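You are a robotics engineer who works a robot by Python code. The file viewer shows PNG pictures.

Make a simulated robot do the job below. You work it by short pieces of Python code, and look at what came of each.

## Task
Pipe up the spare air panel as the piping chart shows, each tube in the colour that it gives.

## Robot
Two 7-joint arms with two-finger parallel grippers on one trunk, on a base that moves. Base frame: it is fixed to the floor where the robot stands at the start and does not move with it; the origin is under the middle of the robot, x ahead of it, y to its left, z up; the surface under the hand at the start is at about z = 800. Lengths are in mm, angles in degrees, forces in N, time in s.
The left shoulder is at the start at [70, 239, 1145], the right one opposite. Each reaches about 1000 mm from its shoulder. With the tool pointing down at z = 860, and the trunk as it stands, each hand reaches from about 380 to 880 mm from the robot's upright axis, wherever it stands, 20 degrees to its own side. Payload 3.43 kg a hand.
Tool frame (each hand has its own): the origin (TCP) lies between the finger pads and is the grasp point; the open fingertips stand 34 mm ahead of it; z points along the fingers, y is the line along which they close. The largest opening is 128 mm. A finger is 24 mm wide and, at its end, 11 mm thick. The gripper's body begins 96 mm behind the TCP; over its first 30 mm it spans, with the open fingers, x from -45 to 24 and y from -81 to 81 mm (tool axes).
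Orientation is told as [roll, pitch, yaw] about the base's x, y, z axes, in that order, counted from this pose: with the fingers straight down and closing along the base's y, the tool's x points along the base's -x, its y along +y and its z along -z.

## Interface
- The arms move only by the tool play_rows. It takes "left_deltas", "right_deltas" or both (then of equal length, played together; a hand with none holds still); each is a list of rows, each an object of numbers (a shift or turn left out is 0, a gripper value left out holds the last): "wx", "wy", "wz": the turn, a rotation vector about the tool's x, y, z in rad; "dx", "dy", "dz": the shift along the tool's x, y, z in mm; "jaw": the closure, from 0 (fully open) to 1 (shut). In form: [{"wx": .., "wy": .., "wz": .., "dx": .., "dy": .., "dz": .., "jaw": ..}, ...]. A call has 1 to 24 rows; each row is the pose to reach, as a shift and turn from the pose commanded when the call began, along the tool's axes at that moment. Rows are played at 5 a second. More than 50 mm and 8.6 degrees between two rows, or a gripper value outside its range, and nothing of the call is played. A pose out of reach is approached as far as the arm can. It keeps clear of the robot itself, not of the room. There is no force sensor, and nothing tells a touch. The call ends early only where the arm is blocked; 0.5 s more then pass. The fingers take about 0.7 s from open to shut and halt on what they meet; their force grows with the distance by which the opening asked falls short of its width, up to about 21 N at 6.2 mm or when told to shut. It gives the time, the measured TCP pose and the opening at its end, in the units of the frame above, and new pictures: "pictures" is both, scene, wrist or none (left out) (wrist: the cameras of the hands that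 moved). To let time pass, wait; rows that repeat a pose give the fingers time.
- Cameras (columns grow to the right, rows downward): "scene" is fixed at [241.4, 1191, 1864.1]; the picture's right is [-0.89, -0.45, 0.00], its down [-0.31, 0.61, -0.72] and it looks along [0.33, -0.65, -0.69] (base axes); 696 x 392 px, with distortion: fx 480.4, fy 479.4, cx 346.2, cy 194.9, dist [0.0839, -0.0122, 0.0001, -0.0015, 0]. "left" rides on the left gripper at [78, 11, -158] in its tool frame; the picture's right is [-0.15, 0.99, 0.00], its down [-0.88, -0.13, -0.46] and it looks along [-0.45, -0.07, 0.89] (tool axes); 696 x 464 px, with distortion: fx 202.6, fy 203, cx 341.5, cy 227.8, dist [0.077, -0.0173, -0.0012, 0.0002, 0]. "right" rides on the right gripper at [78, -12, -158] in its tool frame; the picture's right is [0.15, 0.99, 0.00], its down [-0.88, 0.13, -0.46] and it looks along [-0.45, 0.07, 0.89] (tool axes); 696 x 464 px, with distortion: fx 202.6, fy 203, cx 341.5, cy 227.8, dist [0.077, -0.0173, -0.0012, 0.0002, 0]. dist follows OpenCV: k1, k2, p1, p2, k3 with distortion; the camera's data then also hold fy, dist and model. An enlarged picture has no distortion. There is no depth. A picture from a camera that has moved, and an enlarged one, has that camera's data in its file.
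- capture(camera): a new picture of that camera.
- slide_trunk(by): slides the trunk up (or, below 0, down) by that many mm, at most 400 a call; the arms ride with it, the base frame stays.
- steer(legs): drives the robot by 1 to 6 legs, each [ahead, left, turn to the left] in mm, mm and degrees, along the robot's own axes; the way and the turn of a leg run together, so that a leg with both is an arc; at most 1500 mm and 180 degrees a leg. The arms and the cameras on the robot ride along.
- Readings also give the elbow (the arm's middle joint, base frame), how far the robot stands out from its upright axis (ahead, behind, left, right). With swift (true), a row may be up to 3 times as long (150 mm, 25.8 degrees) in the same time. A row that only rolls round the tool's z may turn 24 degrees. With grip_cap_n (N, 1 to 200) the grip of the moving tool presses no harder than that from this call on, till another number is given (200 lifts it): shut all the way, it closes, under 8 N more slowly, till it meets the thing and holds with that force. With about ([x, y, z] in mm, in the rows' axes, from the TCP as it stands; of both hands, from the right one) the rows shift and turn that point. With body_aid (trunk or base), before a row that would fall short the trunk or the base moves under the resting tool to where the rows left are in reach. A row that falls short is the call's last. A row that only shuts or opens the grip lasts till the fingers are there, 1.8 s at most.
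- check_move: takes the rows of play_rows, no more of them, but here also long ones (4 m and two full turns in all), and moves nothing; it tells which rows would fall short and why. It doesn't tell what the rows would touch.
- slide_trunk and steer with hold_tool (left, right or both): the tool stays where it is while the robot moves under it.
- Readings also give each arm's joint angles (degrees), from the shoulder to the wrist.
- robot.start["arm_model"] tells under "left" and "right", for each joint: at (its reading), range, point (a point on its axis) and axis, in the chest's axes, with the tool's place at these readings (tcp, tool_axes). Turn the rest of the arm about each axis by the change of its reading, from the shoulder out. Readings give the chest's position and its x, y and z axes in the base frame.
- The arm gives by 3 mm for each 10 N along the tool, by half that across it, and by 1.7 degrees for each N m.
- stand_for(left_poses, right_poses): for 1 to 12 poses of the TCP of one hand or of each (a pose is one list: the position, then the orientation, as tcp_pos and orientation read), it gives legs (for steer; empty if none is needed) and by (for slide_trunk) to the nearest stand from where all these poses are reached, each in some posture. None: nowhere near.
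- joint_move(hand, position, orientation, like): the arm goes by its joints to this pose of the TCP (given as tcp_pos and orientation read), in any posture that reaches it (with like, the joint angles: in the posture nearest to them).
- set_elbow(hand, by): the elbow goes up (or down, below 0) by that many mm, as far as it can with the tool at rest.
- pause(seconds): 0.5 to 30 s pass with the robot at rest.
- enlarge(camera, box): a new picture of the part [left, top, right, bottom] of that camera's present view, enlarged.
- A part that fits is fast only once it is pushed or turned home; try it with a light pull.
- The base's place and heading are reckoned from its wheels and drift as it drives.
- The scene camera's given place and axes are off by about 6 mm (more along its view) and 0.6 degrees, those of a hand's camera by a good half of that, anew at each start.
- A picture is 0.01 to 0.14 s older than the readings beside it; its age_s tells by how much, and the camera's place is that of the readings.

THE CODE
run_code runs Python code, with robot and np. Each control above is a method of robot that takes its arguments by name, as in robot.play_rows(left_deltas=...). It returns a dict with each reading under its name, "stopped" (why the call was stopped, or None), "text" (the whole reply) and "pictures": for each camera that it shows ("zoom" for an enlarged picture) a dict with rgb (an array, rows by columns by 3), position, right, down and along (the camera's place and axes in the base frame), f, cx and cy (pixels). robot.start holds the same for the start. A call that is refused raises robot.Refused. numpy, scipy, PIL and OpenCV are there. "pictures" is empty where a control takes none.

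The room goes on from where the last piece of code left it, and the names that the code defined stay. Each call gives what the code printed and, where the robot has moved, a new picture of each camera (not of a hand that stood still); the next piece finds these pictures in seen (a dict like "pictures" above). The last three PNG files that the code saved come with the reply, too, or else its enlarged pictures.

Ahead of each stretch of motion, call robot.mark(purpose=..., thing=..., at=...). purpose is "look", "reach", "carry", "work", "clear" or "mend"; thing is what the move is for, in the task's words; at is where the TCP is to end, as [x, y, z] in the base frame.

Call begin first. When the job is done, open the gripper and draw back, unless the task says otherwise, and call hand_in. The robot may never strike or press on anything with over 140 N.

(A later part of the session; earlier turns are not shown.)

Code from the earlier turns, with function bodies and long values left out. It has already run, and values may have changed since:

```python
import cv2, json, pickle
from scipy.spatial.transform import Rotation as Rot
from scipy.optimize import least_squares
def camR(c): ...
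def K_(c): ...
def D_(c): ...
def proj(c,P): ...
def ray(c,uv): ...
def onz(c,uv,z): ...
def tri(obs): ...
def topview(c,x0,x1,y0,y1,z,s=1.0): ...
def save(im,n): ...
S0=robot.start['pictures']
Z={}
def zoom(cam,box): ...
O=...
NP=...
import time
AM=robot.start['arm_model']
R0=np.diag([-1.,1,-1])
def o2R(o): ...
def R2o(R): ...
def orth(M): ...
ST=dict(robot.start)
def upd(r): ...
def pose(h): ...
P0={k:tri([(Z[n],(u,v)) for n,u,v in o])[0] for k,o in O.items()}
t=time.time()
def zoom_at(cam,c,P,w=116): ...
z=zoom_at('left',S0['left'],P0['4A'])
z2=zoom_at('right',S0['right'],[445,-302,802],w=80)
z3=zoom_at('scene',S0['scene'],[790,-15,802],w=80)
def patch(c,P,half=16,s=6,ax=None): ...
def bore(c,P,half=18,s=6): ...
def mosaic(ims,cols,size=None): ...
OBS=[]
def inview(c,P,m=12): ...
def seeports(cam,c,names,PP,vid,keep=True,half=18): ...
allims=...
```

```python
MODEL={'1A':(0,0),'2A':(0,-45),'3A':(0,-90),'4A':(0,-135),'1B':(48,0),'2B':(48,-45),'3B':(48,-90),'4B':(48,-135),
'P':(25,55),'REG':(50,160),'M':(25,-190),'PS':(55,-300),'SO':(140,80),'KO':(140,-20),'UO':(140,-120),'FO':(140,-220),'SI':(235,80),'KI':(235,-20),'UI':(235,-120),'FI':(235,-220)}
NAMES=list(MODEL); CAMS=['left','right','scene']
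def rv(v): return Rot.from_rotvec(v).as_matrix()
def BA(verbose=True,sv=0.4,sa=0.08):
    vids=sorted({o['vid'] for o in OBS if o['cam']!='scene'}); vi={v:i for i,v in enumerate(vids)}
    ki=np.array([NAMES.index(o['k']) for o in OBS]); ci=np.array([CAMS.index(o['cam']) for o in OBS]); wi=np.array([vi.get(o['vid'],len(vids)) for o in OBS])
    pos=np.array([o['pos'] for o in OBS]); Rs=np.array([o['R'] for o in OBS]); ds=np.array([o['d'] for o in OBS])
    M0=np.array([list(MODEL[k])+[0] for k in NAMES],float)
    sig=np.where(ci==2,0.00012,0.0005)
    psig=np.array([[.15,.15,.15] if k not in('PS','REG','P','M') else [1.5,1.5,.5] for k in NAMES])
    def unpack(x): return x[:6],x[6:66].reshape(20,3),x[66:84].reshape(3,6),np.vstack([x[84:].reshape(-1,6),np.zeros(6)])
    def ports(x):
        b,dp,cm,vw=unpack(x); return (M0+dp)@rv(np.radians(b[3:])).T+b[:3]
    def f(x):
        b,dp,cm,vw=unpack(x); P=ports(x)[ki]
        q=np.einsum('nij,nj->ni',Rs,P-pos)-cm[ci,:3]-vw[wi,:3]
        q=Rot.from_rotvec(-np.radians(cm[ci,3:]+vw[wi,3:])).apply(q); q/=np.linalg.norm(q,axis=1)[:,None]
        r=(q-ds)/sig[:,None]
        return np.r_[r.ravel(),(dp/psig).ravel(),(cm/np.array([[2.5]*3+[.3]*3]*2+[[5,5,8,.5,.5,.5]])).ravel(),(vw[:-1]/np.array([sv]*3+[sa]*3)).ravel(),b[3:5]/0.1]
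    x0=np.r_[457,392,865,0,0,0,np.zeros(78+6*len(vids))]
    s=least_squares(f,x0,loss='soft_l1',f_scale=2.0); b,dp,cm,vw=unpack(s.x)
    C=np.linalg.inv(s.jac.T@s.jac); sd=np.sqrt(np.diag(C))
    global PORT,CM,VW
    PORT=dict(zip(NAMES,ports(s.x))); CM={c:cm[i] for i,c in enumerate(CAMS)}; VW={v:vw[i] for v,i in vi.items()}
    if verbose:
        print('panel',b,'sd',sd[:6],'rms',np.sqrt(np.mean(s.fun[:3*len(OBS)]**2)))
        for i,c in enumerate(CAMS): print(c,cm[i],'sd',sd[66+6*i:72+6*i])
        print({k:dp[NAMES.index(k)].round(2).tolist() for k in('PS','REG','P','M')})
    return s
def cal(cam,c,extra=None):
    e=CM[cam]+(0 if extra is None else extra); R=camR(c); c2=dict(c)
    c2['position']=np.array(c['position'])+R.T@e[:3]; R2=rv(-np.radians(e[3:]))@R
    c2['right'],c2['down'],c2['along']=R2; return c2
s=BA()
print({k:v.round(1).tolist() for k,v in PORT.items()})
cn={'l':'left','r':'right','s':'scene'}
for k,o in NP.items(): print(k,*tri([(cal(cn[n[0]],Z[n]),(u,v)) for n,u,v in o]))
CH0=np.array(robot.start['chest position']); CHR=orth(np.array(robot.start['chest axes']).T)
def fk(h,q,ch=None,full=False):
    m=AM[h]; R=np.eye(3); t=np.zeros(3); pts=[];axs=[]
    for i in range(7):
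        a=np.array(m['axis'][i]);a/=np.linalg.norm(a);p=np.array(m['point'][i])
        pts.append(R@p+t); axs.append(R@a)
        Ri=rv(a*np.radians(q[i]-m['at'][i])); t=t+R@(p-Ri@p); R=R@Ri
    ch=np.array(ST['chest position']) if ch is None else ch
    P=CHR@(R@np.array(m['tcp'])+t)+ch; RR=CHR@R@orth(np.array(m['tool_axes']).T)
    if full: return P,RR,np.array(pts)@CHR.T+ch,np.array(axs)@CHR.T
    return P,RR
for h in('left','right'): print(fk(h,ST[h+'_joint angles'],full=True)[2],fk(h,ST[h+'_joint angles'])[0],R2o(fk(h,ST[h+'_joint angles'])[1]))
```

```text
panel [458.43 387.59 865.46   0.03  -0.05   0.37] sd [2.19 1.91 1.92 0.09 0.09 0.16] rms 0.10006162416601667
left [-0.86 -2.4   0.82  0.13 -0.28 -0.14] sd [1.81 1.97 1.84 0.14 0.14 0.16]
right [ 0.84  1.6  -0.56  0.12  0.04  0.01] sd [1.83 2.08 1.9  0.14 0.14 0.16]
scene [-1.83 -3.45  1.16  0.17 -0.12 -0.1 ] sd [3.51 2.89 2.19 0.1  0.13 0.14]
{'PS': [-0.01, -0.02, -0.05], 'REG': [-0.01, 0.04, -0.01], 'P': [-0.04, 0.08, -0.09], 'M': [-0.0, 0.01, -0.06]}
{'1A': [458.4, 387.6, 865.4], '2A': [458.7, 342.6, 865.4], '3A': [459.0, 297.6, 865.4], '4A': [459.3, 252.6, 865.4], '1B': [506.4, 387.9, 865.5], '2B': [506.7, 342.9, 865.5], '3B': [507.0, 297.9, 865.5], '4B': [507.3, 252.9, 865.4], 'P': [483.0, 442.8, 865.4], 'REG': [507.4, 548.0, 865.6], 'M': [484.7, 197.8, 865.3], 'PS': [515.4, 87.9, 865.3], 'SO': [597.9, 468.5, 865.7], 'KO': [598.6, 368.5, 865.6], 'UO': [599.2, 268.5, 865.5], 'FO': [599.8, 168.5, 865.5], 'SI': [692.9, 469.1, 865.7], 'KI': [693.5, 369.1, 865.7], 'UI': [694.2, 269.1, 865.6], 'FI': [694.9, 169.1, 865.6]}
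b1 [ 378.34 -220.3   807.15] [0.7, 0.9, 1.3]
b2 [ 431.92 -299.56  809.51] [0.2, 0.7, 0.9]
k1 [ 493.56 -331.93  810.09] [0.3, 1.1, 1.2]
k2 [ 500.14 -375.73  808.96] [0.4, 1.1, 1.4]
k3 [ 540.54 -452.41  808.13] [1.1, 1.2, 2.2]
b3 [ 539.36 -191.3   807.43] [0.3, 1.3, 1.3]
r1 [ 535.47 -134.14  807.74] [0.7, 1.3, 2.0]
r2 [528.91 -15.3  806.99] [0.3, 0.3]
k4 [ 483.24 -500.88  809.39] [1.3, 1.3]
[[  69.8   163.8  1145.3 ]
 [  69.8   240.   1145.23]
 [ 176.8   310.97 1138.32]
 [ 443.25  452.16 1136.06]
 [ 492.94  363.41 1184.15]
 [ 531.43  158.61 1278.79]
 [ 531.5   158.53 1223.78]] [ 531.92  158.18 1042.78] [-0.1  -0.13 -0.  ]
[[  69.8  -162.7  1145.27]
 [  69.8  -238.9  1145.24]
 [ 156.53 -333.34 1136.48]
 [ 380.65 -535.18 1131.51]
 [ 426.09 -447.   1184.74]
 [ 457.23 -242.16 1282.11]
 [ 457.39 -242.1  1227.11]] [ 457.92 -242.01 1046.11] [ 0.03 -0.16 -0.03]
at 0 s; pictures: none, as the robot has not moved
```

```python
def unit(v): v=np.array(v,float); return v/np.linalg.norm(v)
def az(d): return np.array([np.cos(np.radians(d)),np.sin(np.radians(d)),0])
UP=np.array([0,0,1.])
def toolR(a,s,al,sg=1):
    a=unit(a); s=unit(s-np.dot(s,a)*a); c,n=np.cos(np.radians(al)),np.sin(np.radians(al))
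    z=c*a-n*s; x=sg*(n*a+c*s); return np.c_[x,np.cross(z,x),z]
_AX={h:np.array([unit(a) for a in AM[h]['axis']]) for h in AM}; _PT={h:np.array(AM[h]['point']) for h in AM}; _TA={h:orth(np.array(AM[h]['tool_axes']).T) for h in AM}
def _rod(a,t):
    K=np.array([[0,-a[2],a[1]],[a[2],0,-a[0]],[-a[1],a[0],0]]); return np.eye(3)+np.sin(t)*K+(1-np.cos(t))*K@K
def fk(h,q,ch=None,full=False):
    m=AM[h]; R=np.eye(3); t=np.zeros(3); pts=[];axs=[]
    for i in range(7):
        a=_AX[h][i];p=_PT[h][i]; pts.append(R@p+t); axs.append(R@a)
        Ri=_rod(a,np.radians(q[i]-m['at'][i])); t=t+R@(p-Ri@p); R=R@Ri
    ch=np.array(ST['chest position']) if ch is None else ch
    ch=ch+np.array([4.7,-.8,-2])
    P=CHR@(R@np.array(m['tcp'])+t)+ch; RR=CHR@R@_TA[h]
    if full: return P,RR,np.array(pts)@CHR.T+ch,np.array(axs)@CHR.T
    return P,RR
RG=np.array(AM['left']['range'])
def ik(h,P,R,q0,ch=None,n=80,k=0.3):
    q=np.array(q0,float); mid=RG.mean(1); hr=(RG[:,1]-RG[:,0])/2
    for it in range(n):
        p,Rc,pts,axs=fk(h,q,ch,True)
        e=np.r_[(P-p)/300,cv2.Rodrigues(R@Rc.T)[0].ravel()]
        J=np.vstack([np.cross(axs,p-pts).T/300,axs.T])
        Jp=J.T@np.linalg.inv(J@J.T+1e-4*np.eye(6))
        g=-((q-mid)/hr)**7
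        dq=Jp@e+(np.eye(7)-Jp@J)@g*(k if it<n-8 else 0)
        dq*=min(1,0.3/max(1e-9,np.abs(dq).max()))
        q=np.clip(q+np.degrees(dq),RG[:,0],RG[:,1])
    p,Rc=fk(h,q,ch); err=np.linalg.norm(P-p)+300*np.linalg.norm(cv2.Rodrigues(R@Rc.T)[0])
    return q,err,np.min(np.minimum(q-RG[:,0],RG[:,1]-q))
rng=np.random.default_rng(0)
def ikbest(h,P,R,ch,N=4):
    best=None
    seeds=[AM[h]['at'],[45,40,-60,80,0,0,0]]+[[45,40,-60,80,*rng.uniform(-100,100,3)] for i in range(N)]
    for q0 in seeds:
        q,e,m=ik(h,P,R,q0,ch,n=50)
        if e<2 and (best is None or m>best[1]): best=(q,m)
    return best
t=time.time()
for dz in(0,120,240):
    ch=CH0+[0,0,dz]; print('trunk',dz)
    for nm,P in(('b1',[404,-220,808]),('r2',[555,-15,808]),('k4',[509,-500,808]),('k3',[566,-450,808])):
        R=toolR([-1,0,0],UP,38); b=ikbest('right',np.array(P)-28*R[:,2],R,ch,2)
        print('  pick',nm,None if b is None else (b[0].round().tolist(),round(b[1])))
    for nm in('1A','1B','4A','P','M'):
        s=''
        for ph in(180,210,240,270):
            R=toolR(-UP,az(ph),38); b=ikbest('right',PORT[nm]+[0,0,15]-28*R[:,2],R,ch,1); s+=' %d:%s'%(ph,None if b is None else round(b[1]))
        print('  R ins',nm,s)
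print(time.time()-t)
```

```text
trunk 0
  pick b1 ([85.0, 37.0, -109.0, 96.0, -53.0, 98.0, -125.0], 17)
  pick r2 ([82.0, -2.0, -111.0, 38.0, -45.0, 112.0, -139.0], 3)
  pick k4 ([88.0, 42.0, -123.0, 53.0, 117.0, -114.0, 6.0], 1)
  pick k3 None
  R ins 1A  180:None 210:None 240:5 270:10
  R ins 1B  180:None 210:None 240:7 270:10
  R ins 4A  180:None 210:11 240:23 270:28
  R ins P  180:None 210:None 240:None 270:2
  R ins M  180:5 210:20 240:24 270:34
trunk 120
  pick b1 ([71.0, 34.0, -107.0, 85.0, -63.0, 95.0, -132.0], 20)
  pick r2 None
  pick k4 ([72.0, 34.0, -114.0, 33.0, 108.0, -111.0, -3.0], 4)
  pick k3 None
  R ins 1A  180:None 210:None 240:7 270:10
  R ins 1B  180:None 210:None 240:7 270:9
  R ins 4A  180:None 210:15 240:24 270:28
  R ins P  180:None 210:None 240:None 270:2
  R ins M  180:8 210:18 240:30 270:36
trunk 240
  pick b1 ([59.0, 27.0, -103.0, 66.0, 108.0, -94.0, 38.0], 21)
  pick r2 None
  pick k4 None
  pick k3 None
  R ins 1A  180:None 210:None 240:7 270:9
  R ins 1B  180:None 210:None 240:6 270:7
  R ins 4A  180:5 210:15 240:25 270:28
  R ins P  180:None 210:None 240:None 270:None
  R ins M  180:9 210:22 240:32 270:35
9.080020427703857
at 0 s; pictures: none, as the robot has not moved
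```

```python
def inbase(P,R,bx,by,hd):
    Rz=rv([0,0,np.radians(hd)]); return Rz.T@(np.array(P)-[bx,by,0]),Rz.T@R
PICK={'b1':([404,-220,808],186),'k1':([520,-332,808],180),'k3':([566,-450,808],180),'k4':([509,-500,808],180),'b3':([565,-190,808],180),'r1':([558,-122,808],205),'r2':([555,-15,808],182)}
CACHE={}
def marg(h,key,P,R,stand):
    bx,by,hd,dz=stand; P2,R2=inbase(P,R,bx,by,hd); ch=CH0+[0,0,dz]
    best=None
    seeds=CACHE.get(key,[])[-2:] or []
    for q0 in seeds:
        q,e,m=ik(h,P2,R2,q0,ch,n=30)
        if e<2 and(best is None or m>best[1]): best=(q,m)
    if best is None: best=ikbest(h,P2,R2,ch,2)
    if best is not None: CACHE.setdefault(key,[]).append(best[0])
    return best
def evalstand(stand,al,sg,phR=265):
    s='pick '
    for nm,(P,d) in PICK.items():
        R=toolR(az(d),UP,al,sg); b=marg('right',(nm,sg),np.array(P)-28*R[:,2],R,stand); s+='%s:%s '%(nm,'--' if b is None else '%d/%d'%(b[1],b[0][3]))
    s+='| R '
    for nm in('P','SO','SI','KI','FO','FI','PS'):
        R=toolR(-UP,az(phR),al,sg); b=marg('right',(nm,sg),PORT[nm]+[0,0,15]-28*R[:,2],R,stand); s+='%s:%s '%(nm,'--' if b is None else '%d/%d'%(b[1],b[0][3]))
    s+='| L '
    for nm in('REG','1A','4A','M'):
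        R=toolR(-UP,az(180),45,sg); b=marg('left',(nm,sg),PORT[nm]+[0,0,15]-20*R[:,2],R,stand); s+='%s:%s '%(nm,'--' if b is None else '%d/%d'%(b[1],b[0][3]))
    print(stand,al,sg,s)
t=time.time()
for stand in[(0,0,0,0),(0,0,20,0),(0,0,20,80),(0,0,30,0),(0,0,30,80),(0,40,20,40)]:
    for al,sg in((55,-1),(50,1)): evalstand(stand,al,sg)
print(time.time()-t)
```

```text
(0, 0, 0, 0) 55 -1 pick b1:25/110 k1:18/83 k3:12/63 k4:13/74 b3:19/73 r1:17/72 r2:21/64 | R P:9/83 SO:2/53 SI:-- KI:11/48 FO:44/98 FI:38/77 PS:24/119 | L REG:16/127 1A:-- 4A:-- M:-- 
(0, 0, 0, 0) 50 1 pick b1:21/106 k1:13/78 k3:7/56 k4:9/68 b3:13/67 r1:11/66 r2:15/57 | R P:7/81 SO:0/50 SI:-- KI:8/45 FO:42/97 FI:36/76 PS:24/119 | L REG:16/127 1A:-- 4A:-- M:-- 
(0, 0, 20, 0) 55 -1 pick b1:19/124 k1:16/99 k3:11/80 k4:10/87 b3:21/93 r1:19/93 r2:26/88 | R P:28/101 SO:30/79 SI:27/58 KI:42/77 FO:28/115 FI:46/97 PS:10/133 | L REG:26/117 1A:3/140 4A:-- M:3/140 
(0, 0, 20, 0) 50 1 pick b1:23/120 k1:14/94 k3:8/75 k4:7/82 b3:17/88 r1:15/89 r2:22/83 | R P:31/99 SO:29/77 SI:25/55 KI:40/75 FO:28/115 FI:46/97 PS:9/134 | L REG:26/117 1A:3/140 4A:-- M:3/140 
(0, 0, 20, 80) 55 -1 pick b1:24/119 k1:24/94 k3:19/74 k4:21/82 b3:26/88 r1:23/88 r2:29/83 | R P:23/96 SO:29/74 SI:25/51 KI:40/72 FO:33/110 FI:51/92 PS:15/128 | L REG:30/113 1A:8/135 4A:3/140 M:8/135 
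(0, 0, 20, 80) 50 1 pick b1:28/115 k1:20/89 k3:15/68 k4:17/76 b3:21/82 r1:19/83 r2:25/77 | R P:30/95 SO:28/72 SI:23/49 KI:39/71 FO:32/111 FI:50/93 PS:14/129 | L REG:30/113 1A:8/135 4A:3/140 M:8/135 
(0, 0, 30, 0) 55 -1 pick b1:13/130 k1:17/104 k3:12/84 k4:19/89 b3:21/100 r1:19/102 r2:27/97 | R P:23/109 SO:42/90 SI:43/72 KI:55/88 FO:21/122 FI:38/105 PS:3/140 | L REG:30/110 1A:10/133 4A:0/138 M:10/133 
(0, 0, 30, 0) 50 1 pick b1:17/126 k1:14/99 k3:8/79 k4:13/85 b3:18/95 r1:16/97 r2:24/92 | R P:35/108 SO:43/88 SI:41/70 KI:55/86 FO:21/122 FI:38/105 PS:3/140 | L REG:33/110 1A:10/133 4A:5/138 M:10/133 
(0, 0, 30, 80) 55 -1 pick b1:19/124 k1:27/99 k3:23/79 k4:30/84 b3:27/95 r1:23/97 r2:31/92 | R P:18/104 SO:38/85 SI:41/67 KI:55/83 FO:26/117 FI:43/100 PS:9/134 | L REG:37/106 1A:14/129 4A:2/133 M:14/129 
(0, 0, 30, 80) 50 1 pick b1:23/120 k1:24/94 k3:18/73 k4:24/79 b3:23/90 r1:20/92 r2:27/87 | R P:40/103 SO:42/84 SI:39/65 KI:53/82 FO:25/118 FI:42/101 PS:8/135 | L REG:37/106 1A:14/129 4A:10/133 M:14/129 
(0, 40, 20, 40) 55 -1 pick b1:21/122 k1:17/94 k3:13/73 k4:13/79 b3:22/90 r1:20/93 r2:26/88 | R P:25/105 SO:36/84 SI:33/64 KI:47/80 FO:28/115 FI:46/97 PS:11/132 | L REG:23/120 1A:3/140 4A:0/142 M:6/137 
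(0, 40, 20, 40) 50 1 pick b1:22/117 k1:15/90 k3:10/67 k4:9/74 b3:18/85 r1:16/88 r2:22/83 | R P:35/104 SO:34/83 SI:31/62 KI:45/79 FO:28/115 FI:46/97 PS:10/133 | L REG:23/120 1A:3/140 4A:1/142 M:6/137 
12.1738600730896
at 0 s; pictures: none, as the robot has not moved
```

```python
a=zoom('right',[590,270,696,400]); b=zoom('left',[200,180,330,300]); c=zoom('scene',[450,50,520,120])
save(mosaic([a['rgb'],b['rgb'],c['rgb']],2),'m.png')
```

```text
at 0 s; pictures: m.png
```

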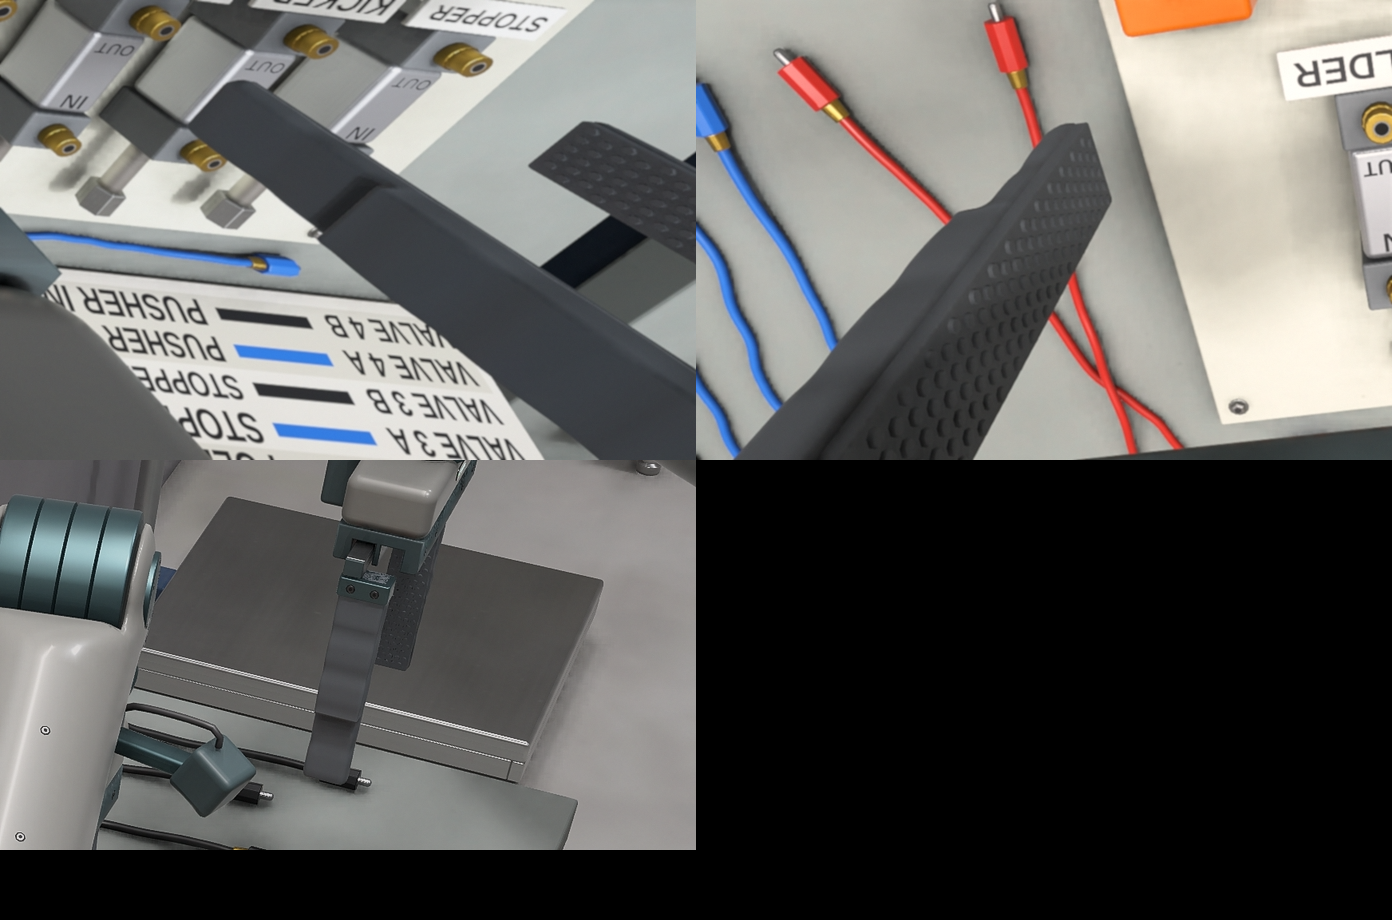

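```python
from scipy.spatial.transform import Slerp
def simpath(h,way,q0,stand,n=8,k=0.3):
    bx,by,hd,dz=stand; ch=CH0+[0,0,dz]; q=np.array(q0,float); out=[]
    for i in range(1,len(way)):
        (P0_,Ra),(P1_,Rb)=way[i-1][:2],way[i][:2]; sl=Slerp([0,1],Rot.from_matrix([Ra,Rb])); mm=99;ee=0
        for t in np.linspace(0,1,n+1)[1:]:
            P,R=inbase(np.array(P0_)*(1-t)+np.array(P1_)*t,sl(t).as_matrix(),bx,by,hd)
            q,e,m=ik(h,P,R,q,ch,n=20,k=k); mm=min(mm,m);ee=max(ee,e)
        pts=fk(h,q,ch,True)[2]; Rz=rv([0,0,np.radians(hd)])
        print('  ',way[i][2],q.round().astype(int).tolist(),'marg %.0f err %.0f'%(mm,ee),'elbow',(Rz@pts[3]+[bx,by,0]).round())
    return q
def insp(nm,ph,al,sg,g=30,hh=15):
    R=toolR(-UP,az(ph),al,sg); return PORT[nm]+[0,0,hh]-g*R[:,2],R,nm
def pickp(nm,al,sg):
    P,d=PICK[nm]; R=toolR(az(d),UP,al,sg); return np.array(P)-33*R[:,2],R,nm
stand=(-20,0,28,100); Rz=rv([0,0,np.radians(28)])
def startp(h):
    p,R=pose(h); return Rz@p+[-20,0,100],Rz@R,'start'
for sgn in(1,-1):
    print('right via',sgn)
    mid=(np.array([560,-15,1050.]),o2R([0,0,sgn*100]),'mid')
    hang=(np.array([520,0,1270.]),toolR(-UP,az(270),55,-1),'hang')
    simpath('right',[startp('right'),mid,pickp('r2',55,-1),hang,insp('P',265,55,-1),(np.array([520,100,1050.]),hang[1],'up'),pickp('k4',55,-1),hang,insp('SI',260,55,-1),insp('PS',270,55,-1)],AM['right']['at'],stand)
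for sgn in(1,-1):
    print('left via',sgn)
    mid=(np.array([450,300,1100.]),o2R([0,0,sgn*40+14]),'mid')
    g=(np.array([520,150,950.]),toolR(-UP,az(100),50,-1),'grab')
    if sgn>0: way=[startp('left'),(mid[0],o2R([0,0,100]),'mid'),g]
    else: way=[startp('left'),(mid[0],o2R([0,0,-60]),'mid'),(mid[0],o2R([0,0,-170]),'mid'),g]
    simpath('left',way+[insp('REG',150,50,-1),insp('1A',170,50,-1),insp('4A',170,50,-1),insp('4B',175,50,-1),insp('M',170,50,-1)],AM['left']['at'],stand)
```

```text
right via 1
   mid [94, 56, -87, 122, -85, 94, -172] marg 0 err 74 elbow [ 550. -352. 1262.]
   r2 [49, 41, -54, 83, -89, 110, -172] marg 0 err 652 elbow [ 518. -284. 1034.]
   hang [58, 66, -17, 129, -70, 76, 0] marg 0 err 919 elbow [ 492. -439. 1174.]
   P [47, 16, -64, 100, -143, 51, 15] marg 9 err 0 elbow [ 478. -105.  965.]
   up [46, 62, -46, 133, -102, 50, -1] marg 11 err 0 elbow [ 484. -420. 1105.]
   k4 [20, 89, -55, 78, -75, 89, 12] marg 9 err 0 elbow [ 385. -541. 1217.]
   hang [59, 67, -18, 129, -70, 75, 0] marg 13 err 0 elbow [ 489. -443. 1179.]
   SI [62, 13, -69, 62, -109, 35, -14] marg 15 err 0 elbow [ 526.  -57. 1055.]
   PS [39, 68, -67, 125, -108, 26, -13] marg 19 err 0 elbow [ 454. -455. 1103.]
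right via -1
   mid [105, 56, -102, 122, -83, 86, 13] marg 18 err 0 elbow [ 545. -352. 1306.]
   r2 [75, 46, -100, 84, -67, 85, 59] marg 25 err 0 elbow [ 564. -287. 1157.]
   hang [96, 79, -66, 129, -61, 58, -9] marg 13 err 0 elbow [ 447. -494. 1268.]
   P [51, 17, -70, 100, -143, 48, 21] marg 9 err 0 elbow [ 498. -108.  990.]
   up [48, 63, -49, 133, -102, 48, 0] marg 11 err 0 elbow [ 486. -422. 1114.]
   k4 [23, 89, -58, 78, -75, 89, 12] marg 9 err 0 elbow [ 385. -540. 1217.]
   hang [60, 68, -19, 129, -69, 74, 0] marg 13 err 0 elbow [ 488. -446. 1183.]
   SI [62, 13, -69, 62, -109, 35, -14] marg 15 err 0 elbow [ 526.  -57. 1056.]
   PS [39, 68, -67, 125, -108, 26, -13] marg 19 err 0 elbow [ 454. -455. 1103.]
left via 1
   mid [114, 21, -107, 104, 110, -77, 150] marg 22 err 0 elbow [ 213.  532. 1400.]
   grab [73, 21, -87, 93, 110, -50, 130] marg 23 err 0 elbow [ 225.  539. 1126.]
   REG [65, 54, -82, 88, 109, -34, 136] marg 35 err 0 elbow [   3.  655. 1133.]
   1A [11, -6, 6, 126, 26, -97, 147] marg 2 err 0 elbow [ 57. 262. 832.]
   4A [2, -15, -11, 132, 10, -93, 153] marg 8 err 0 elbow [ 31. 167. 833.]
   4B [6, -18, -13, 125, 2, -88, 157] marg 5 err 0 elbow [ 63. 158. 843.]
   M [1, -18, -19, 128, 2, -89, 156] marg 5 err 0 elbow [ 37. 139. 840.]
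left via -1
   mid [107, 22, -99, 104, 105, -84, -8] marg 22 err 0 elbow [ 219.  545. 1361.]
   mid [107, 22, -98, 104, 105, -85, -118] marg 30 err 0 elbow [ 219.  546. 1356.]
   grab [56, 16, -61, 93, 92, -70, -172] marg 0 err 281 elbow [ 205.  495. 1022.]
   REG [45, 48, -47, 88, 90, -52, -172] marg 0 err 271 elbow [  -6.  621. 1042.]
   1A [70, 52, -99, 126, 20, -44, -117] marg 0 err 199 elbow [  25.  652. 1138.]
   4A [62, 35, -95, 132, 13, -67, -111] marg 12 err 0 elbow [ 115.  594. 1068.]
   4B [63, 30, -93, 125, 15, -70, -108] marg 13 err 0 elbow [ 151.  572. 1067.]
   M [62, 26, -95, 128, 13, -73, -108] marg 16 err 0 elbow [ 170.  551. 1055.]
at 0 s; pictures: none, as the robot has not moved
```

```python
for stand in[(-20,0,28,100),(0,0,28,120)]:
    print(stand)
    g=(np.array([520,150,950.]),toolR(-UP,az(100),45,1),'grab')
    q=simpath('left',[startp('left'),g,insp('REG',150,45,1,20),insp('1A',170,45,1,20),insp('4A',170,45,1,20),insp('4B',175,45,1,20),insp('M',170,45,1,20)],AM['left']['at'],stand,k=0.1)
    for al in(50,60):
      for sg in(1,-1):
        for nm,P,d in(('end-y',[835,95,808],-90+20),('end+y',[835,595,808],90-20)):
            R=toolR(az(d),UP,al,sg)
            for h in('left','right'):
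                P2,R2=inbase(np.array(P)-33*R[:,2],R,*stand[:3]); b=ikbest(h,P2,R2,CH0+[0,0,stand[3]],2)
                if b: print(al,sg,nm,h,b[0].round(),round(b[1]))
```

```text
(-20, 0, 28, 100)
   grab [67, 18, -76, 93, 97, -62, -43] marg 16 err 0 elbow [ 225.  521. 1088.]
   REG [56, 50, -65, 88, 93, -47, -34] marg 46 err 0 elbow [  14.  639. 1089.]
   1A [46, 47, -65, 123, 36, -59, 35] marg 21 err 0 elbow [   5.  614. 1033.]
   4A [45, 31, -71, 130, 22, -76, 47] marg 14 err 0 elbow [ 86. 547. 978.]
   4B [49, 26, -73, 122, 21, -77, 52] marg 15 err 0 elbow [128. 532. 988.]
   M [50, 23, -78, 126, 20, -79, 54] marg 18 err 0 elbow [147. 518. 988.]
(0, 0, 28, 120)
   grab [65, 20, -78, 97, 96, -59, -42] marg 17 err 0 elbow [ 231.  529. 1098.]
   REG [54, 52, -66, 89, 93, -45, -36] marg 44 err 0 elbow [  15.  641. 1105.]
   1A [42, 48, -64, 125, 33, -58, 35] marg 19 err 0 elbow [   3.  611. 1042.]
   4A [40, 32, -69, 131, 19, -76, 45] marg 13 err 0 elbow [ 79. 542. 978.]
   4B [43, 27, -71, 124, 18, -77, 50] marg 14 err 0 elbow [121. 526. 983.]
   M [44, 24, -76, 127, 16, -79, 51] marg 17 err 0 elbow [138. 511. 980.]
60 1 end-y right [  75.    6. -101.   24. -111.   87.  122.] 22
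60 -1 end-y right [  75.    5. -103.   24. -110.   86.  -57.] 22
at 0 s; pictures: none, as the robot has not moved
```

```python
from scipy.ndimage import gaussian_filter1d
CMD={}; JAW={'left':0.0,'right':0.0}
def sync(hs=('left','right')):
    for h in hs: CMD[h]=pose(h)
def jaw(g): return float(np.clip(1-g/128,0,1))
def ang(Ra,Rb): return np.degrees(np.linalg.norm(cv2.Rodrigues(Ra.T@Rb)[0]))
def build(way,v=44,w=8.0,sm=0.7):
    """way: list of dicts {'left':(P,R),'right':(P,R),'lj':gap,'rj':gap,'v':mm per row}"""
    hs=[h for h in('left','right') if any(h in x or h[0]+'j' in x for x in way)]
    K={h:[(CMD[h][0],CMD[h][1],JAW[h])] for h in hs}; T=[0]
    for x in way:
        d=x.get('n',0.3)
        for h in hs:
            P,R,j=K[h][-1]; P2,R2=x.get(h,(P,R))[:2]; P2=np.array(P2,float); j2=jaw(x[h[0]+'j']) if h[0]+'j' in x else j
            K[h].append((P2,R2,j2)); d=max(d,np.linalg.norm(P2-P)/x.get('v',v),ang(R,R2)/x.get('w',w))
        T.append(T[-1]+d)
    pad=1.6*sm; N=int(np.ceil(T[-1]+2*pad-0.3)); T=np.array(T)*(N-2*pad+0.3 if N-2*pad+0.3>T[-1] else T[-1])/T[-1]
    ts=np.arange(-60,20*(N+3)+1)/20; tc=np.clip(ts-pad+0.3,0,T[-1]); out={}
    for h in hs:
        Ps=np.array([k[0] for k in K[h]]); P=np.stack([np.interp(tc,T,Ps[:,i]) for i in range(3)],1)
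        Rm=Slerp(T,Rot.from_matrix([k[1] for k in K[h]]))(tc).as_matrix(); J=np.interp(tc,T,[k[2] for k in K[h]])
        if sm>0: P=gaussian_filter1d(P,sm*20,axis=0,mode='nearest'); Rm=gaussian_filter1d(Rm,sm*20,axis=0,mode='nearest')
        seq=[(P[60+20*i],orth(Rm[60+20*i]),float(J[60+20*i])) for i in range(1,N)]+[K[h][-1]]
        out[h]=seq
    return out
def torows(seq,P0_,R0_):
    rows=[]
    for P,R,j in seq:
        d=R0_.T@(P-P0_); w=Rot.from_matrix(R0_.T@R).as_rotvec()
        rows.append(dict(dx=float(d[0]),dy=float(d[1]),dz=float(d[2]),wx=float(w[0]),wy=float(w[1]),wz=float(w[2]),jaw=float(j)))
    return rows
def chk(way,**kw):
    sync(); S=build(way,**kw); N=len(next(iter(S.values()))); idx=np.unique(np.round(np.linspace(0,N-1,min(N,24))).astype(int))
    r=robot.check_move(**{h+'_deltas':torows([S[h][i] for i in idx],*CMD[h]) for h in S}); print(N,'rows;',r['text']); return r
def status():
    for h in('left','right'):
        print(h[0].upper(),ST[h+'_tcp_pos'],ST[h+'_orientation'],'gap',ST[h+'_finger_gap'],'q',np.round(ST[h+'_joint angles']).astype(int).tolist(),'el',np.round(ST[h+'_elbow']).astype(int).tolist())
def play(S,**kw):
    N=len(next(iter(S.values()))); nc=int(np.ceil(N/24)); cuts=np.round(np.linspace(0,N,nc+1)).astype(int)
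    for a,b in zip(cuts[:-1],cuts[1:]):
        r=upd(robot.play_rows(**{h+'_deltas':torows(S[h][a:b],*CMD[h]) for h in S},**kw))
        for h in S: CMD[h]=S[h][b-1][:2]; JAW[h]=S[h][b-1][2]
        if r['stopped']:
            print('STOPPED',r['stopped']); print(r['text']); sync(list(S)); status(); raise RuntimeError('stopped')
    return r
def go(way,resync=True,quiet=False,**kw):
    hs=[h for h in('left','right') if any(h in x for x in way)]
    if resync: sync(hs)
    S=build(way,**kw); r=play(S)
    if not quiet:
        print(len(next(iter(S.values()))),'rows t',ST['t'],{h:((pose(h)[0]-CMD[h][0]).round(1).tolist(),round(ang(pose(h)[1],CMD[h][1]),2)) for h in S})
    return r
def grip(h,g,**kw):
    P,R=CMD[h]; r=play({h:[(P,R,jaw(g))]},**kw); print(h,'gap',ST[h+'_finger_gap']); return r
def cap(cam): return robot.capture(camera=cam)['pictures'][cam]
def mark(p,t,at): robot.mark(purpose=p,thing=t,at=[float(x) for x in at])
mark('reach','red tube',[575,-15,840])
r=upd(robot.slide_trunk(by=120)); print(r['text'])
# view from the raised hands helps to calibrate the cameras
for cam in('left','right'):
    c=cap(cam); out,ims=seeports(cam,c,NAMES,PORT,cam+'1'); print(cam,list(out))
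s=BA()
r=upd(robot.steer(legs=[[0,0,28]])); print(r['text'])
```

```text
t: 2.0
left_tcp_pos: [536.9, 158.0, 1160.0]
left_orientation: [-0.1, 0.2, 0.0]
left_finger_gap: 128.2
left_joint angles: [86.2, 33.6, -62.8, 112.2, 96.9, -114.3, 79.3]
left_elbow: [442.7, 449.6, 1257.3]
right_tcp_pos: [461.5, -243.3, 1163.9]
right_orientation: [0.0, 0.0, 0.0]
right_finger_gap: 127.9
right_joint angles: [84.1, 47.4, -57.0, 126.6, -75.5, 115.1, -98.7]
right_elbow: [377.7, -534.2, 1252.5]
trunk travel left (down, up): [-745.0, 195.0]
robot x, y, heading: [-2.2, -1.7, -0.1]
stands out: [584.0, 299.0, 532.0, 619.0]
chest position: [5.1, -0.5, 1265.6]
chest axes: [[1.0, 0.0, -0.0043], [0.0, 1.0, 0.0004], [0.0043, -0.0004, 1.0]]
left ['1A', '2A', '3A', '1B', '2B', '3B', '4B', 'P', 'REG', 'M', 'PS', 'SO', 'KO', 'UO', 'FO', 'SI', 'UI', 'FI']
right ['1A', '2A', '3A', '4A', '1B', '2B', '3B', '4B', 'P', 'REG', 'M', 'PS', 'SO', 'KO', 'UO', 'FO', 'SI', 'KI', 'UI']
panel [458.32 387.64 865.25  -0.01  -0.08   0.37] sd [2.22 1.89 1.88 0.08 0.09 0.16] rms 0.12147582210396617
left [-0.76 -2.66  0.58 -0.02 -0.28 -0.12] sd [1.77 1.99 1.79 0.13 0.13 0.15]
right [ 0.52  1.94 -0.5   0.05 -0.01  0.04] sd [1.78 2.12 1.85 0.12 0.12 0.15]
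scene [-1.48 -2.52  1.06  0.2  -0.13 -0.09] sd [3.47 2.8  2.16 0.1  0.13 0.14]
{'PS': [-0.01, 0.01, -0.06], 'REG': [0.02, -0.02, -0.08], 'P': [-0.02, 0.04, -0.12], 'M': [0.01, 0.04, -0.09]}
t: 4.2
left_tcp_pos: [402.2, 390.4, 1160.6]
left_orientation: [-0.1, 0.2, 27.9]
left_finger_gap: 128.2
left_joint angles: [86.3, 33.5, -62.8, 112.1, 96.8, -114.3, 79.3]
left_elbow: [179.8, 605.2, 1257.6]
right_tcp_pos: [523.9, 1.0, 1162.8]
right_orientation: [0.0, 0.1, 27.9]
right_finger_gap: 127.9
right_joint angles: [84.1, 47.4, -57.0, 126.6, -75.5, 115.1, -98.7]
right_elbow: [585.1, -295.5, 1250.9]
trunk travel left (down, up): [-745.0, 195.0]
robot x, y, heading: [-2.4, -2.5, 28.1]
stands out: [584.0, 299.0, 532.0, 619.0]
chest position: [4.9, 2.6, 1265.3]
chest axes: [[0.8841, 0.4674, -0.0041], [-0.4674, 0.8841, 0.0001], [0.0037, 0.0018, 1.0]]
at 4 s; pictures: scene, right, left, 063_zoom.png, 064_zoom.png, 065_zoom.png
```

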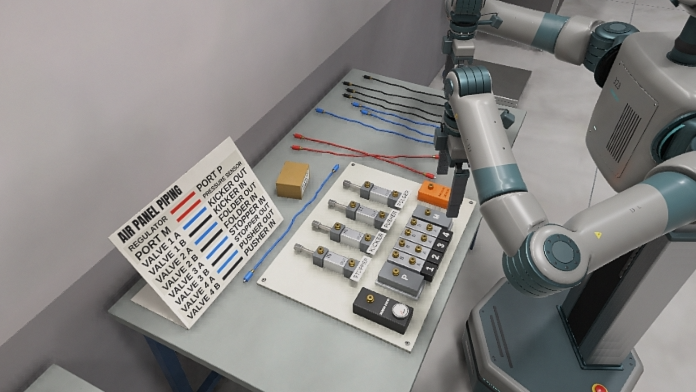

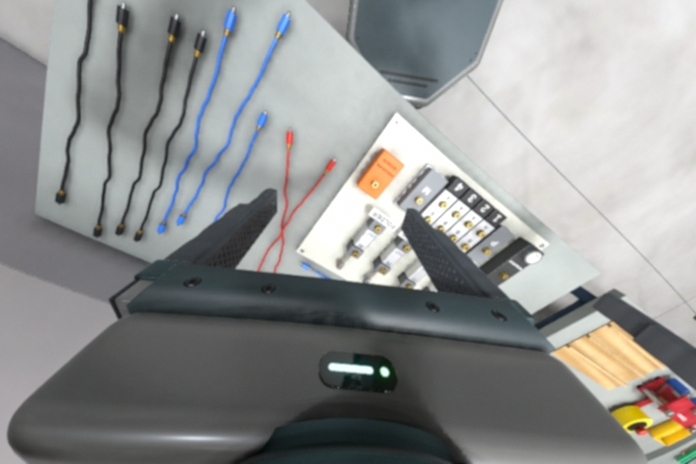

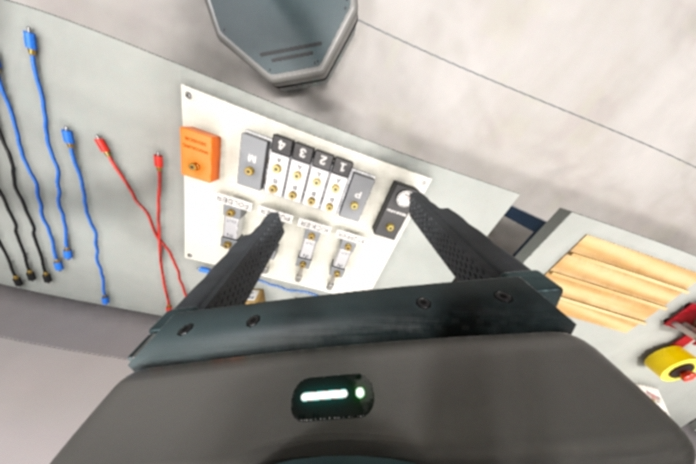

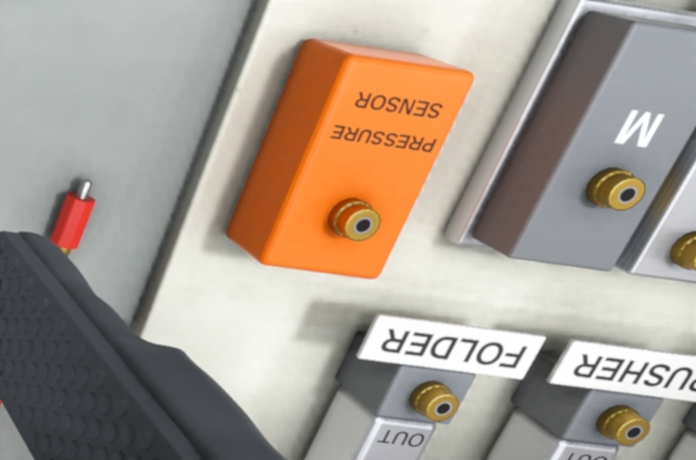

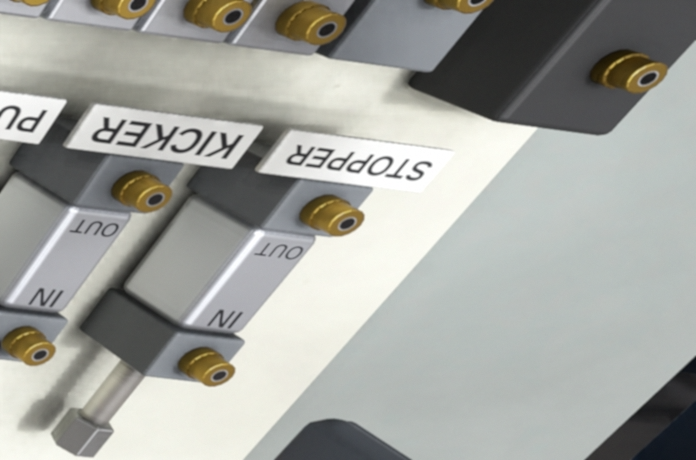

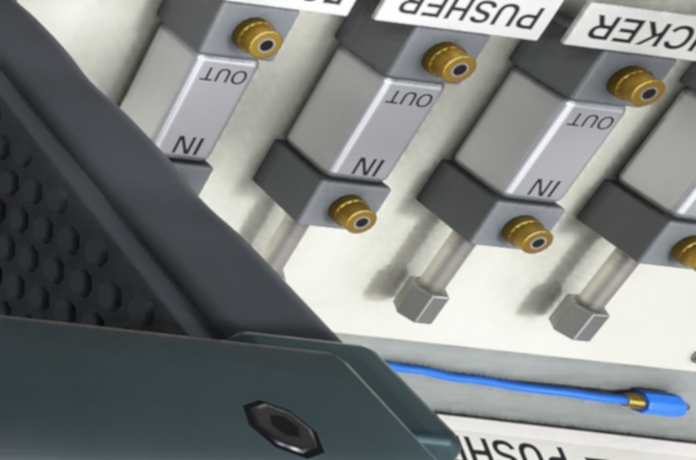

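```python
for o in OBS: o.setdefault('ep',0)
EP=1
def BA(verbose=True,sv=0.5,sa=0.08):
    for o in OBS: o.setdefault('ep',EP)
    vids=sorted({o['vid'] for o in OBS if o['cam']!='scene'}); vi={v:i for i,v in enumerate(vids)}
    ki=np.array([NAMES.index(o['k']) for o in OBS]); ci=np.array([CAMS.index(o['cam']) for o in OBS]); wi=np.array([vi.get(o['vid'],len(vids)) for o in OBS])
    old=np.array([o['ep']!=EP and o['cam']!='scene' for o in OBS])
    pos=np.array([o['pos'] for o in OBS]); Rs=np.array([o['R'] for o in OBS]); ds=np.array([o['d'] for o in OBS])
    M0=np.array([list(MODEL[k])+[0] for k in NAMES],float)
    sig=np.where(ci==2,0.00008,0.00025)
    def unpack(x): return x[:6],x[6:9],x[9:27].reshape(3,6),np.vstack([x[27:].reshape(-1,6),np.zeros(6)])
    def ports(x):
        b=x[:6]; return M0@rv(np.radians(b[3:])).T+b[:3]
    def f(x):
        b,ep,cm,vw=unpack(x); P=ports(x)[ki]
        P=np.where(old[:,None],P@rv([0,0,np.radians(ep[2])]).T+[ep[0],ep[1],0],P)
        q=np.einsum('nij,nj->ni',Rs,P-pos)-cm[ci,:3]-vw[wi,:3]
        q=Rot.from_rotvec(-np.radians(cm[ci,3:]+vw[wi,3:])).apply(q); q/=np.linalg.norm(q,axis=1)[:,None]
        r=(q-ds)/sig[:,None]; r=r/np.sqrt(np.sqrt(1+(r*r).sum(1,keepdims=True)/9))
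        return np.r_[r.ravel(),ep/[3,3,.5],(cm/np.array([[2.5]*3+[.3]*3]*2+[[6,6,8,.6,.6,.6]])).ravel(),(vw[:-1]/np.array([sv]*3+[sa]*3)).ravel(),b[3:5]/0.1,extra(cm)]
    x0=np.r_[458,388,865,0,0,0,np.zeros(21+6*len(vids))]
    s=least_squares(f,x0,method='lm'); b,ep,cm,vw=unpack(s.x)
    C=np.linalg.inv(s.jac.T@s.jac); sd=np.sqrt(np.diag(C))
    global PORT,CM,VW
    PORT=dict(zip(NAMES,ports(s.x))); CM={c:cm[i] for i,c in enumerate(CAMS)}; VW={v:vw[i] for v,i in vi.items()}
    if verbose:
        print('panel',b,'sd',sd[:6],'rms %.2f'%np.sqrt(np.mean(s.fun[:3*len(OBS)]**2)),'ep',ep)
        for i,c in enumerate(CAMS): print(c,cm[i],'sd',sd[9+6*i:15+6*i])
    return s
def extra(cm): return np.zeros(0)
CHR=orth(np.array(ST['chest axes']).T)
allims=[]
for cam in('left','right','scene'):
    c=cap(cam)
    if cam!='scene':
        p,R=pose(cam); print(cam,R.T@(c['position']-p),np.round(camR(c)@R,4).tolist())
    out,ims=seeports(cam,c,NAMES,PORT,cam+'2'); print(cam,list(out)); allims+=ims
s=BA(); print(VW)
c=cap('right'); zr=zoom_at('right',c,[550,-15,808],w=70); c=cap('scene'); zs=zoom_at('scene',c,[550,-15,808],w=60)
save(mosaic([zr['rgb'],zs['rgb']],2),'m.png')
```

```text
left [  77.96   12.31 -156.85] [[-0.1462, 0.9893, -0.002], [-0.8802, -0.131, -0.4561], [-0.4515, -0.0649, 0.8899]]
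left ['1A', '2A', '3A', '4A', '1B', '2B', '3B', '4B', 'P', 'REG', 'M', 'PS', 'SO', 'KO', 'FO', 'SI', 'KI', 'FI']
right [  79.15  -11.98 -159.26] [[0.147, 0.9891, 0.0014], [-0.8801, 0.1314, -0.4563], [-0.4516, 0.0659, 0.8898]]
right ['1A', '2A', '3A', '4A', '1B', '3B', '4B', 'P', 'REG', 'M', 'PS', 'UO', 'FO', 'UI', 'FI']
scene ['1A', '2A', '3A', '4A', '1B', '2B', '3B', '4B', 'P', 'REG', 'M', 'PS', 'SO', 'KO', 'UO', 'FO', 'SI', 'KI', 'UI', 'FI']
panel [457.05 390.47 865.29  -0.02  -0.07   0.61] sd [1.86 1.81 1.75 0.06 0.07 0.16] rms 0.24 ep [-0.08 -0.29 -0.36]
left [-1.12 -1.94  0.67 -0.   -0.38 -0.03] sd [1.67 1.71 1.73 0.09 0.1  0.15]
right [ 0.55  2.19 -0.51  0.08 -0.04  0.16] sd [1.68 1.82 1.77 0.09 0.1  0.15]
scene [ 1.14  0.05 -1.69  0.2  -0.28 -0.28] sd [3.16 2.23 1.94 0.07 0.13 0.13]
{'left0': array([ 0.32, -0.28,  0.32,  0.1 , -0.01, -0.04]), 'left1': array([-0.02,  0.27, -0.02, -0.1 ,  0.08,  0.05]), 'left2': array([-0.34, -0.07, -0.28, -0.  , -0.1 , -0.01]), 'right0': array([ 0.41, -0.46, -0.38,  0.07,  0.  , -0.08]), 'right1': array([-0.66,  0.32,  0.2 , -0.06, -0.06,  0.04]), 'right2': array([ 0.26,  0.23,  0.16, -0.01,  0.06,  0.05])}
at 4 s; pictures: m.png
```

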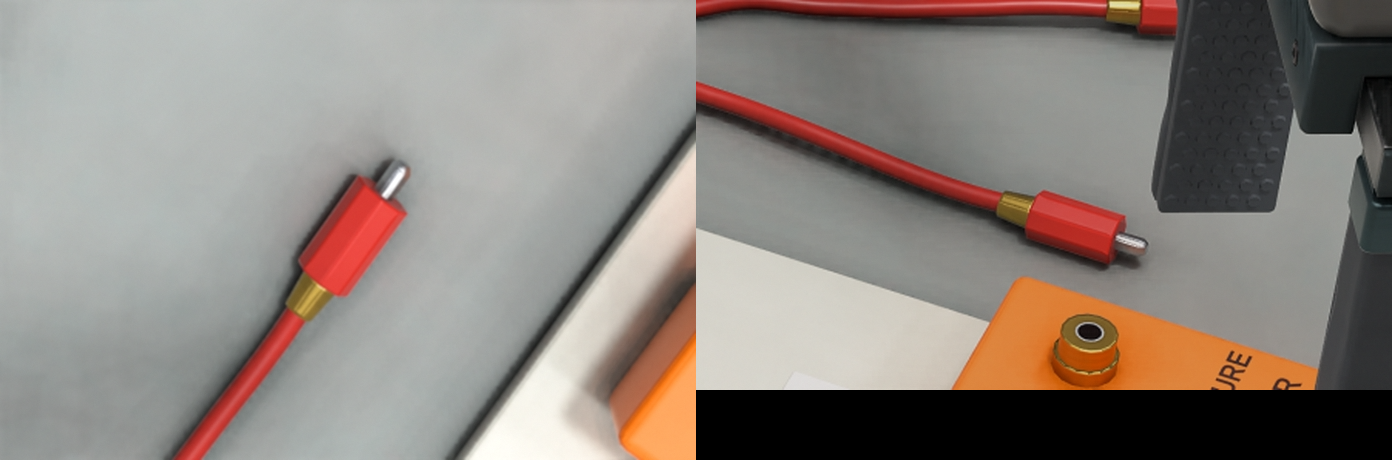

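```python
from scipy.spatial import ConvexHull
DIM=np.array([8.0,30.,2.75,11.,5.0,3.9,11.])  # half flat, body length, pin r, pin length, ferrule r0, r1, length
def parts(D):
    hf,L,pr,pl,f0,f1,fl=D; th=np.radians(22.5+45*np.arange(8)); rc=hf/np.cos(np.pi/8)
    ring=lambda r,z,t:np.c_[r*np.cos(t),r*np.sin(t),np.full(len(t),z)]
    t2=np.linspace(0,2*np.pi,24,endpoint=False)
    body=np.vstack([ring(rc,L/2,th),ring(rc,-L/2,th)])
    fer=np.vstack([ring(f0,-L/2,t2),ring(f1,-L/2-fl,t2)])
    pin=np.vstack([ring(pr,L/2,t2)]+[ring(pr*np.cos(u),L/2+pl-pr+pr*np.sin(u),t2) for u in np.radians([0,25,50,75])]+[[[0,0,L/2+pl]]])
    tube=np.vstack([ring(3,-L/2-fl,t2),ring(3,-L/2-fl-8,t2)])
    return dict(body=body,fer=fer,pin=pin,tube=tube)
def frame(a,y):
    a=unit(a); y=unit(y-np.dot(y,a)*a); return np.c_[np.cross(y,a),y,a]
def fingers(P,R,gap):
    out=[]
    for s in(1,-1):
        V=[[x,s*(gap/2+y),z] for x in(-12,12) for y,z in((0,34),(10,34),(0,-90),(20,-90),(15,-10))]
        out.append(np.array(V,float)@R.T+P)
    return out
def feat(im,col):
    f=cv2.GaussianBlur(im.astype(np.float32),(0,0),0.8); r,g,b=f[...,0],f[...,1],f[...,2]; s=(r+g+b)/3
    body={'red':(r-np.maximum(g,b)-np.maximum(0,g-b))*1.0,'blue':(b-r)*1.0,'black':-np.minimum(s,130)*1.5}[col]
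    fer=np.minimum(r,g*1.25)-b
    return dict(body=body,fer=fer*1.3,pin=s)
def inside(poly,pts,m=0):
    poly=poly.astype(np.float32); return np.array([cv2.pointPolygonTest(poly,(float(u),float(v)),True)>-m for u,v in pts])
def edgepts(c,C,F,D,occ):
    PT=parts(D); W={k:v@F.T+C for k,v in PT.items()}; U={k:proj(c,v) for k,v in W.items()}
    H={k:ConvexHull(u).vertices for k,u in U.items()}
    sc=c['f']/np.linalg.norm(C-c['position']); q=F.T@(c['position']-C)
    order=['pin','body','fer','tube'] if q[2]>0 else ['tube','fer','body','pin']
    out=[]
    for k in('body','fer','pin'):
        h=H[k]; u=U[k][h]; seg=np.roll(u,-1,0)-u; ln=np.linalg.norm(seg,axis=1); cs=np.r_[0,np.cumsum(ln)]
        ss=np.arange(0.3*sc,cs[-1],0.7*sc); i=np.searchsorted(cs,ss,side='right')-1; t=(ss-cs[i])/ln[i]
        p=u[i]+seg[i]*t[:,None]; n=np.c_[seg[i,1],-seg[i,0]]/ln[i,None]
        ok=np.ones(len(p),bool)
        for k2 in order[:order.index(k)]:
            ok&=~inside(U[k2][H[k2]],p,0.7*sc)
        if k=='pin' and order[0]=='pin': ok&=(PT[k][h[i],2]+PT[k][h[(i+1)%len(h)],2])>D[1]+0.1
        ia,ib=h[i],h[(i+1)%len(h)]; X=W[k][ia]*(1-t[:,None])+W[k][ib]*t[:,None]
        for V in occ:
            hull=ConvexHull(V); A,b=hull.equations[:,:3],hull.equations[:,3]-0.7
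            d=c['position']-X; num=-(X@A.T+b); den=d@A.T
            with np.errstate(divide='ignore',invalid='ignore'): tt=num/den
            t0=np.max(np.where(den<0,tt,0),1); t1=np.min(np.where(den>0,tt,1),1); ok&=~(t1>np.maximum(t0,0))
        Hh,Ww=c['rgb'].shape[:2]; ok&=(p[:,0]>8)&(p[:,1]>8)&(p[:,0]<Ww-8)&(p[:,1]<Hh-8)
        out.append((k,ia[ok],ib[ok],t[ok],p[ok],n[ok]))
    return out,sc,U,H
def fitplug(views,C,F,col,prior=None,dims=False,rngs=(3,2,1.2,0.8,0.6),occ=(),shift=None):
    """views: calibrated zoom cameras. returns C,F,info"""
    C=np.array(C,float); D=DIM.copy(); FT=[feat(c['rgb'],col) for c in views]; nv=len(views); sh=np.zeros((nv,2))
    for rg in rngs:
        M=[]
        for vi,(c,ft) in enumerate(zip(views,FT)):
            E,sc,_,_=edgepts(c,C,F,D,occ)
            for k,ia,ib,t,p,n in E:
                if len(p)==0: continue
                p=p+sh[vi]
                r=np.arange(-rg*sc-3,rg*sc+3.01,0.25)
                pr=cv2.remap(ft[k],(p[:,0,None]+n[:,0,None]*r).astype(np.float32),(p[:,1,None]+n[:,1,None]*r).astype(np.float32),cv2.INTER_LINEAR)
                g=-gaussian_filter1d(pr,4,axis=1,order=1)*4
                if k=='pin': g=np.abs(g)*0.6
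                gw=g*np.exp(-0.5*(r/(rg*sc))**2); gw[:,:8]=0; gw[:,-8:]=0
                j=gw.argmax(1); st=g[np.arange(len(j)),j]; ok=(st>3)&(j>8)&(j<len(r)-9)
                wt=np.minimum(st/12,1)*(0.4 if k=='pin' else 1)
                M.append((vi,k,ia[ok],ib[ok],t[ok],(p+n*r[j][:,None])[ok],n[ok],wt[ok],sc))
        def un(x): return C+x[:3],F@rv(x[3:6]/20),(D+x[6:13] if dims else D),(sh+x[-2*nv:].reshape(nv,2) if shift is not None else sh)
        def f(x):
            C2,F2,D2,sh2=un(x); PT=parts(D2); res=[]
            for vi,k,ia,ib,t,pm,n,wt,sc in M:
                if len(t)==0: continue
                u=proj(views[vi],PT[k]@F2.T+C2)+sh2[vi]; p=u[ia]*(1-t[:,None])+u[ib]*t[:,None]
                e=((p-pm)*n).sum(1)/sc; s0=max(0.12,rg/5)
                res.append(wt*e/0.35/np.sqrt(np.sqrt(1+(e/s0)**2*1.0))/ (1+(e/(3*s0))**2)**.25)
            res.append(x[:6]/np.array([10,10,10,5,5,2]))
            if dims: res.append((D2-DIM)/2)
            if shift is not None: res.append((sh2/np.array([[max(1e-3,s)*v['f']/np.linalg.norm(C-v['position'])] for s,v in zip(shift,views)])).ravel())
            if prior: res.append(prior(C2,F2))
            return np.concatenate(res)
        s=least_squares(f,np.zeros(6+7*dims+(2*nv if shift is not None else 0)),method='lm',x_scale=1.0,diff_step=None)
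        C,F,D,sh=un(s.x)
    sd=np.sqrt(np.diag(np.linalg.pinv(s.jac.T@s.jac)))
    ims=[]
    for vi,c in enumerate(views):
        E,sc,U,H=edgepts(c,C,F,D,occ); im=c['rgb'].copy(); cen=proj(c,C)[0]; k_=360/(80*sc)
        A=np.array([[k_,0,180-k_*cen[0]],[0,k_,180-k_*cen[1]]]); im=cv2.warpAffine(im,A,(360,360),flags=cv2.INTER_CUBIC)
        for k,ia,ib,t,p,n in E:
            for q in (p+sh[vi])@A[:,:2].T+A[:,2]: cv2.circle(im,(int(q[0]*16),int(q[1]*16)),10,{'body':(0,255,0),'fer':(0,255,255),'pin':(255,0,255)}[k],-1,cv2.LINE_AA,4)
        ims.append(im)
    return C,F,dict(D=D,sd=sd,ims=ims,n=sum(len(m[4]) for m in M),cost=s.cost,sh=sh)
vr=cal('right',zr,VW['right2']); vs=cal('scene',zs)
tip,e1=tri([(vr,(404,161)),(vs,(1147-696,247))]); fe,e2=tri([(vr,(299,312)),(vs,(1000-696,205))]); print(tip,e1,fe,e2,np.linalg.norm(tip-fe))
a=unit(tip-fe); C,F,I=fitplug([vr,vs],(tip+fe)/2,frame(a,np.cross(UP,a)),'red',dims=True)
print(C,F[:,2],F[:,1],I['D'],I['sd'],I['n'],I['cost']); save(mosaic(I['ims'],2),'m.png')
```

```text
[528.03 -12.37 810.06] [0.1, 0.1] [573.33 -12.53 808.07] [0.1, 0.1] 45.3394639496546
[550.14 -12.37 809.26] [-1.    0.02  0.03] [-0.02 -1.   -0.  ] [ 7.2  25.34  1.48 11.    4.73  3.66 10.37] [0.06 0.03 0.06 0.06 0.1  0.22 0.03 0.12 0.19 2.   0.14 0.11 0.12] 355 6.290449533757944
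at 4 s; pictures: m.png
```

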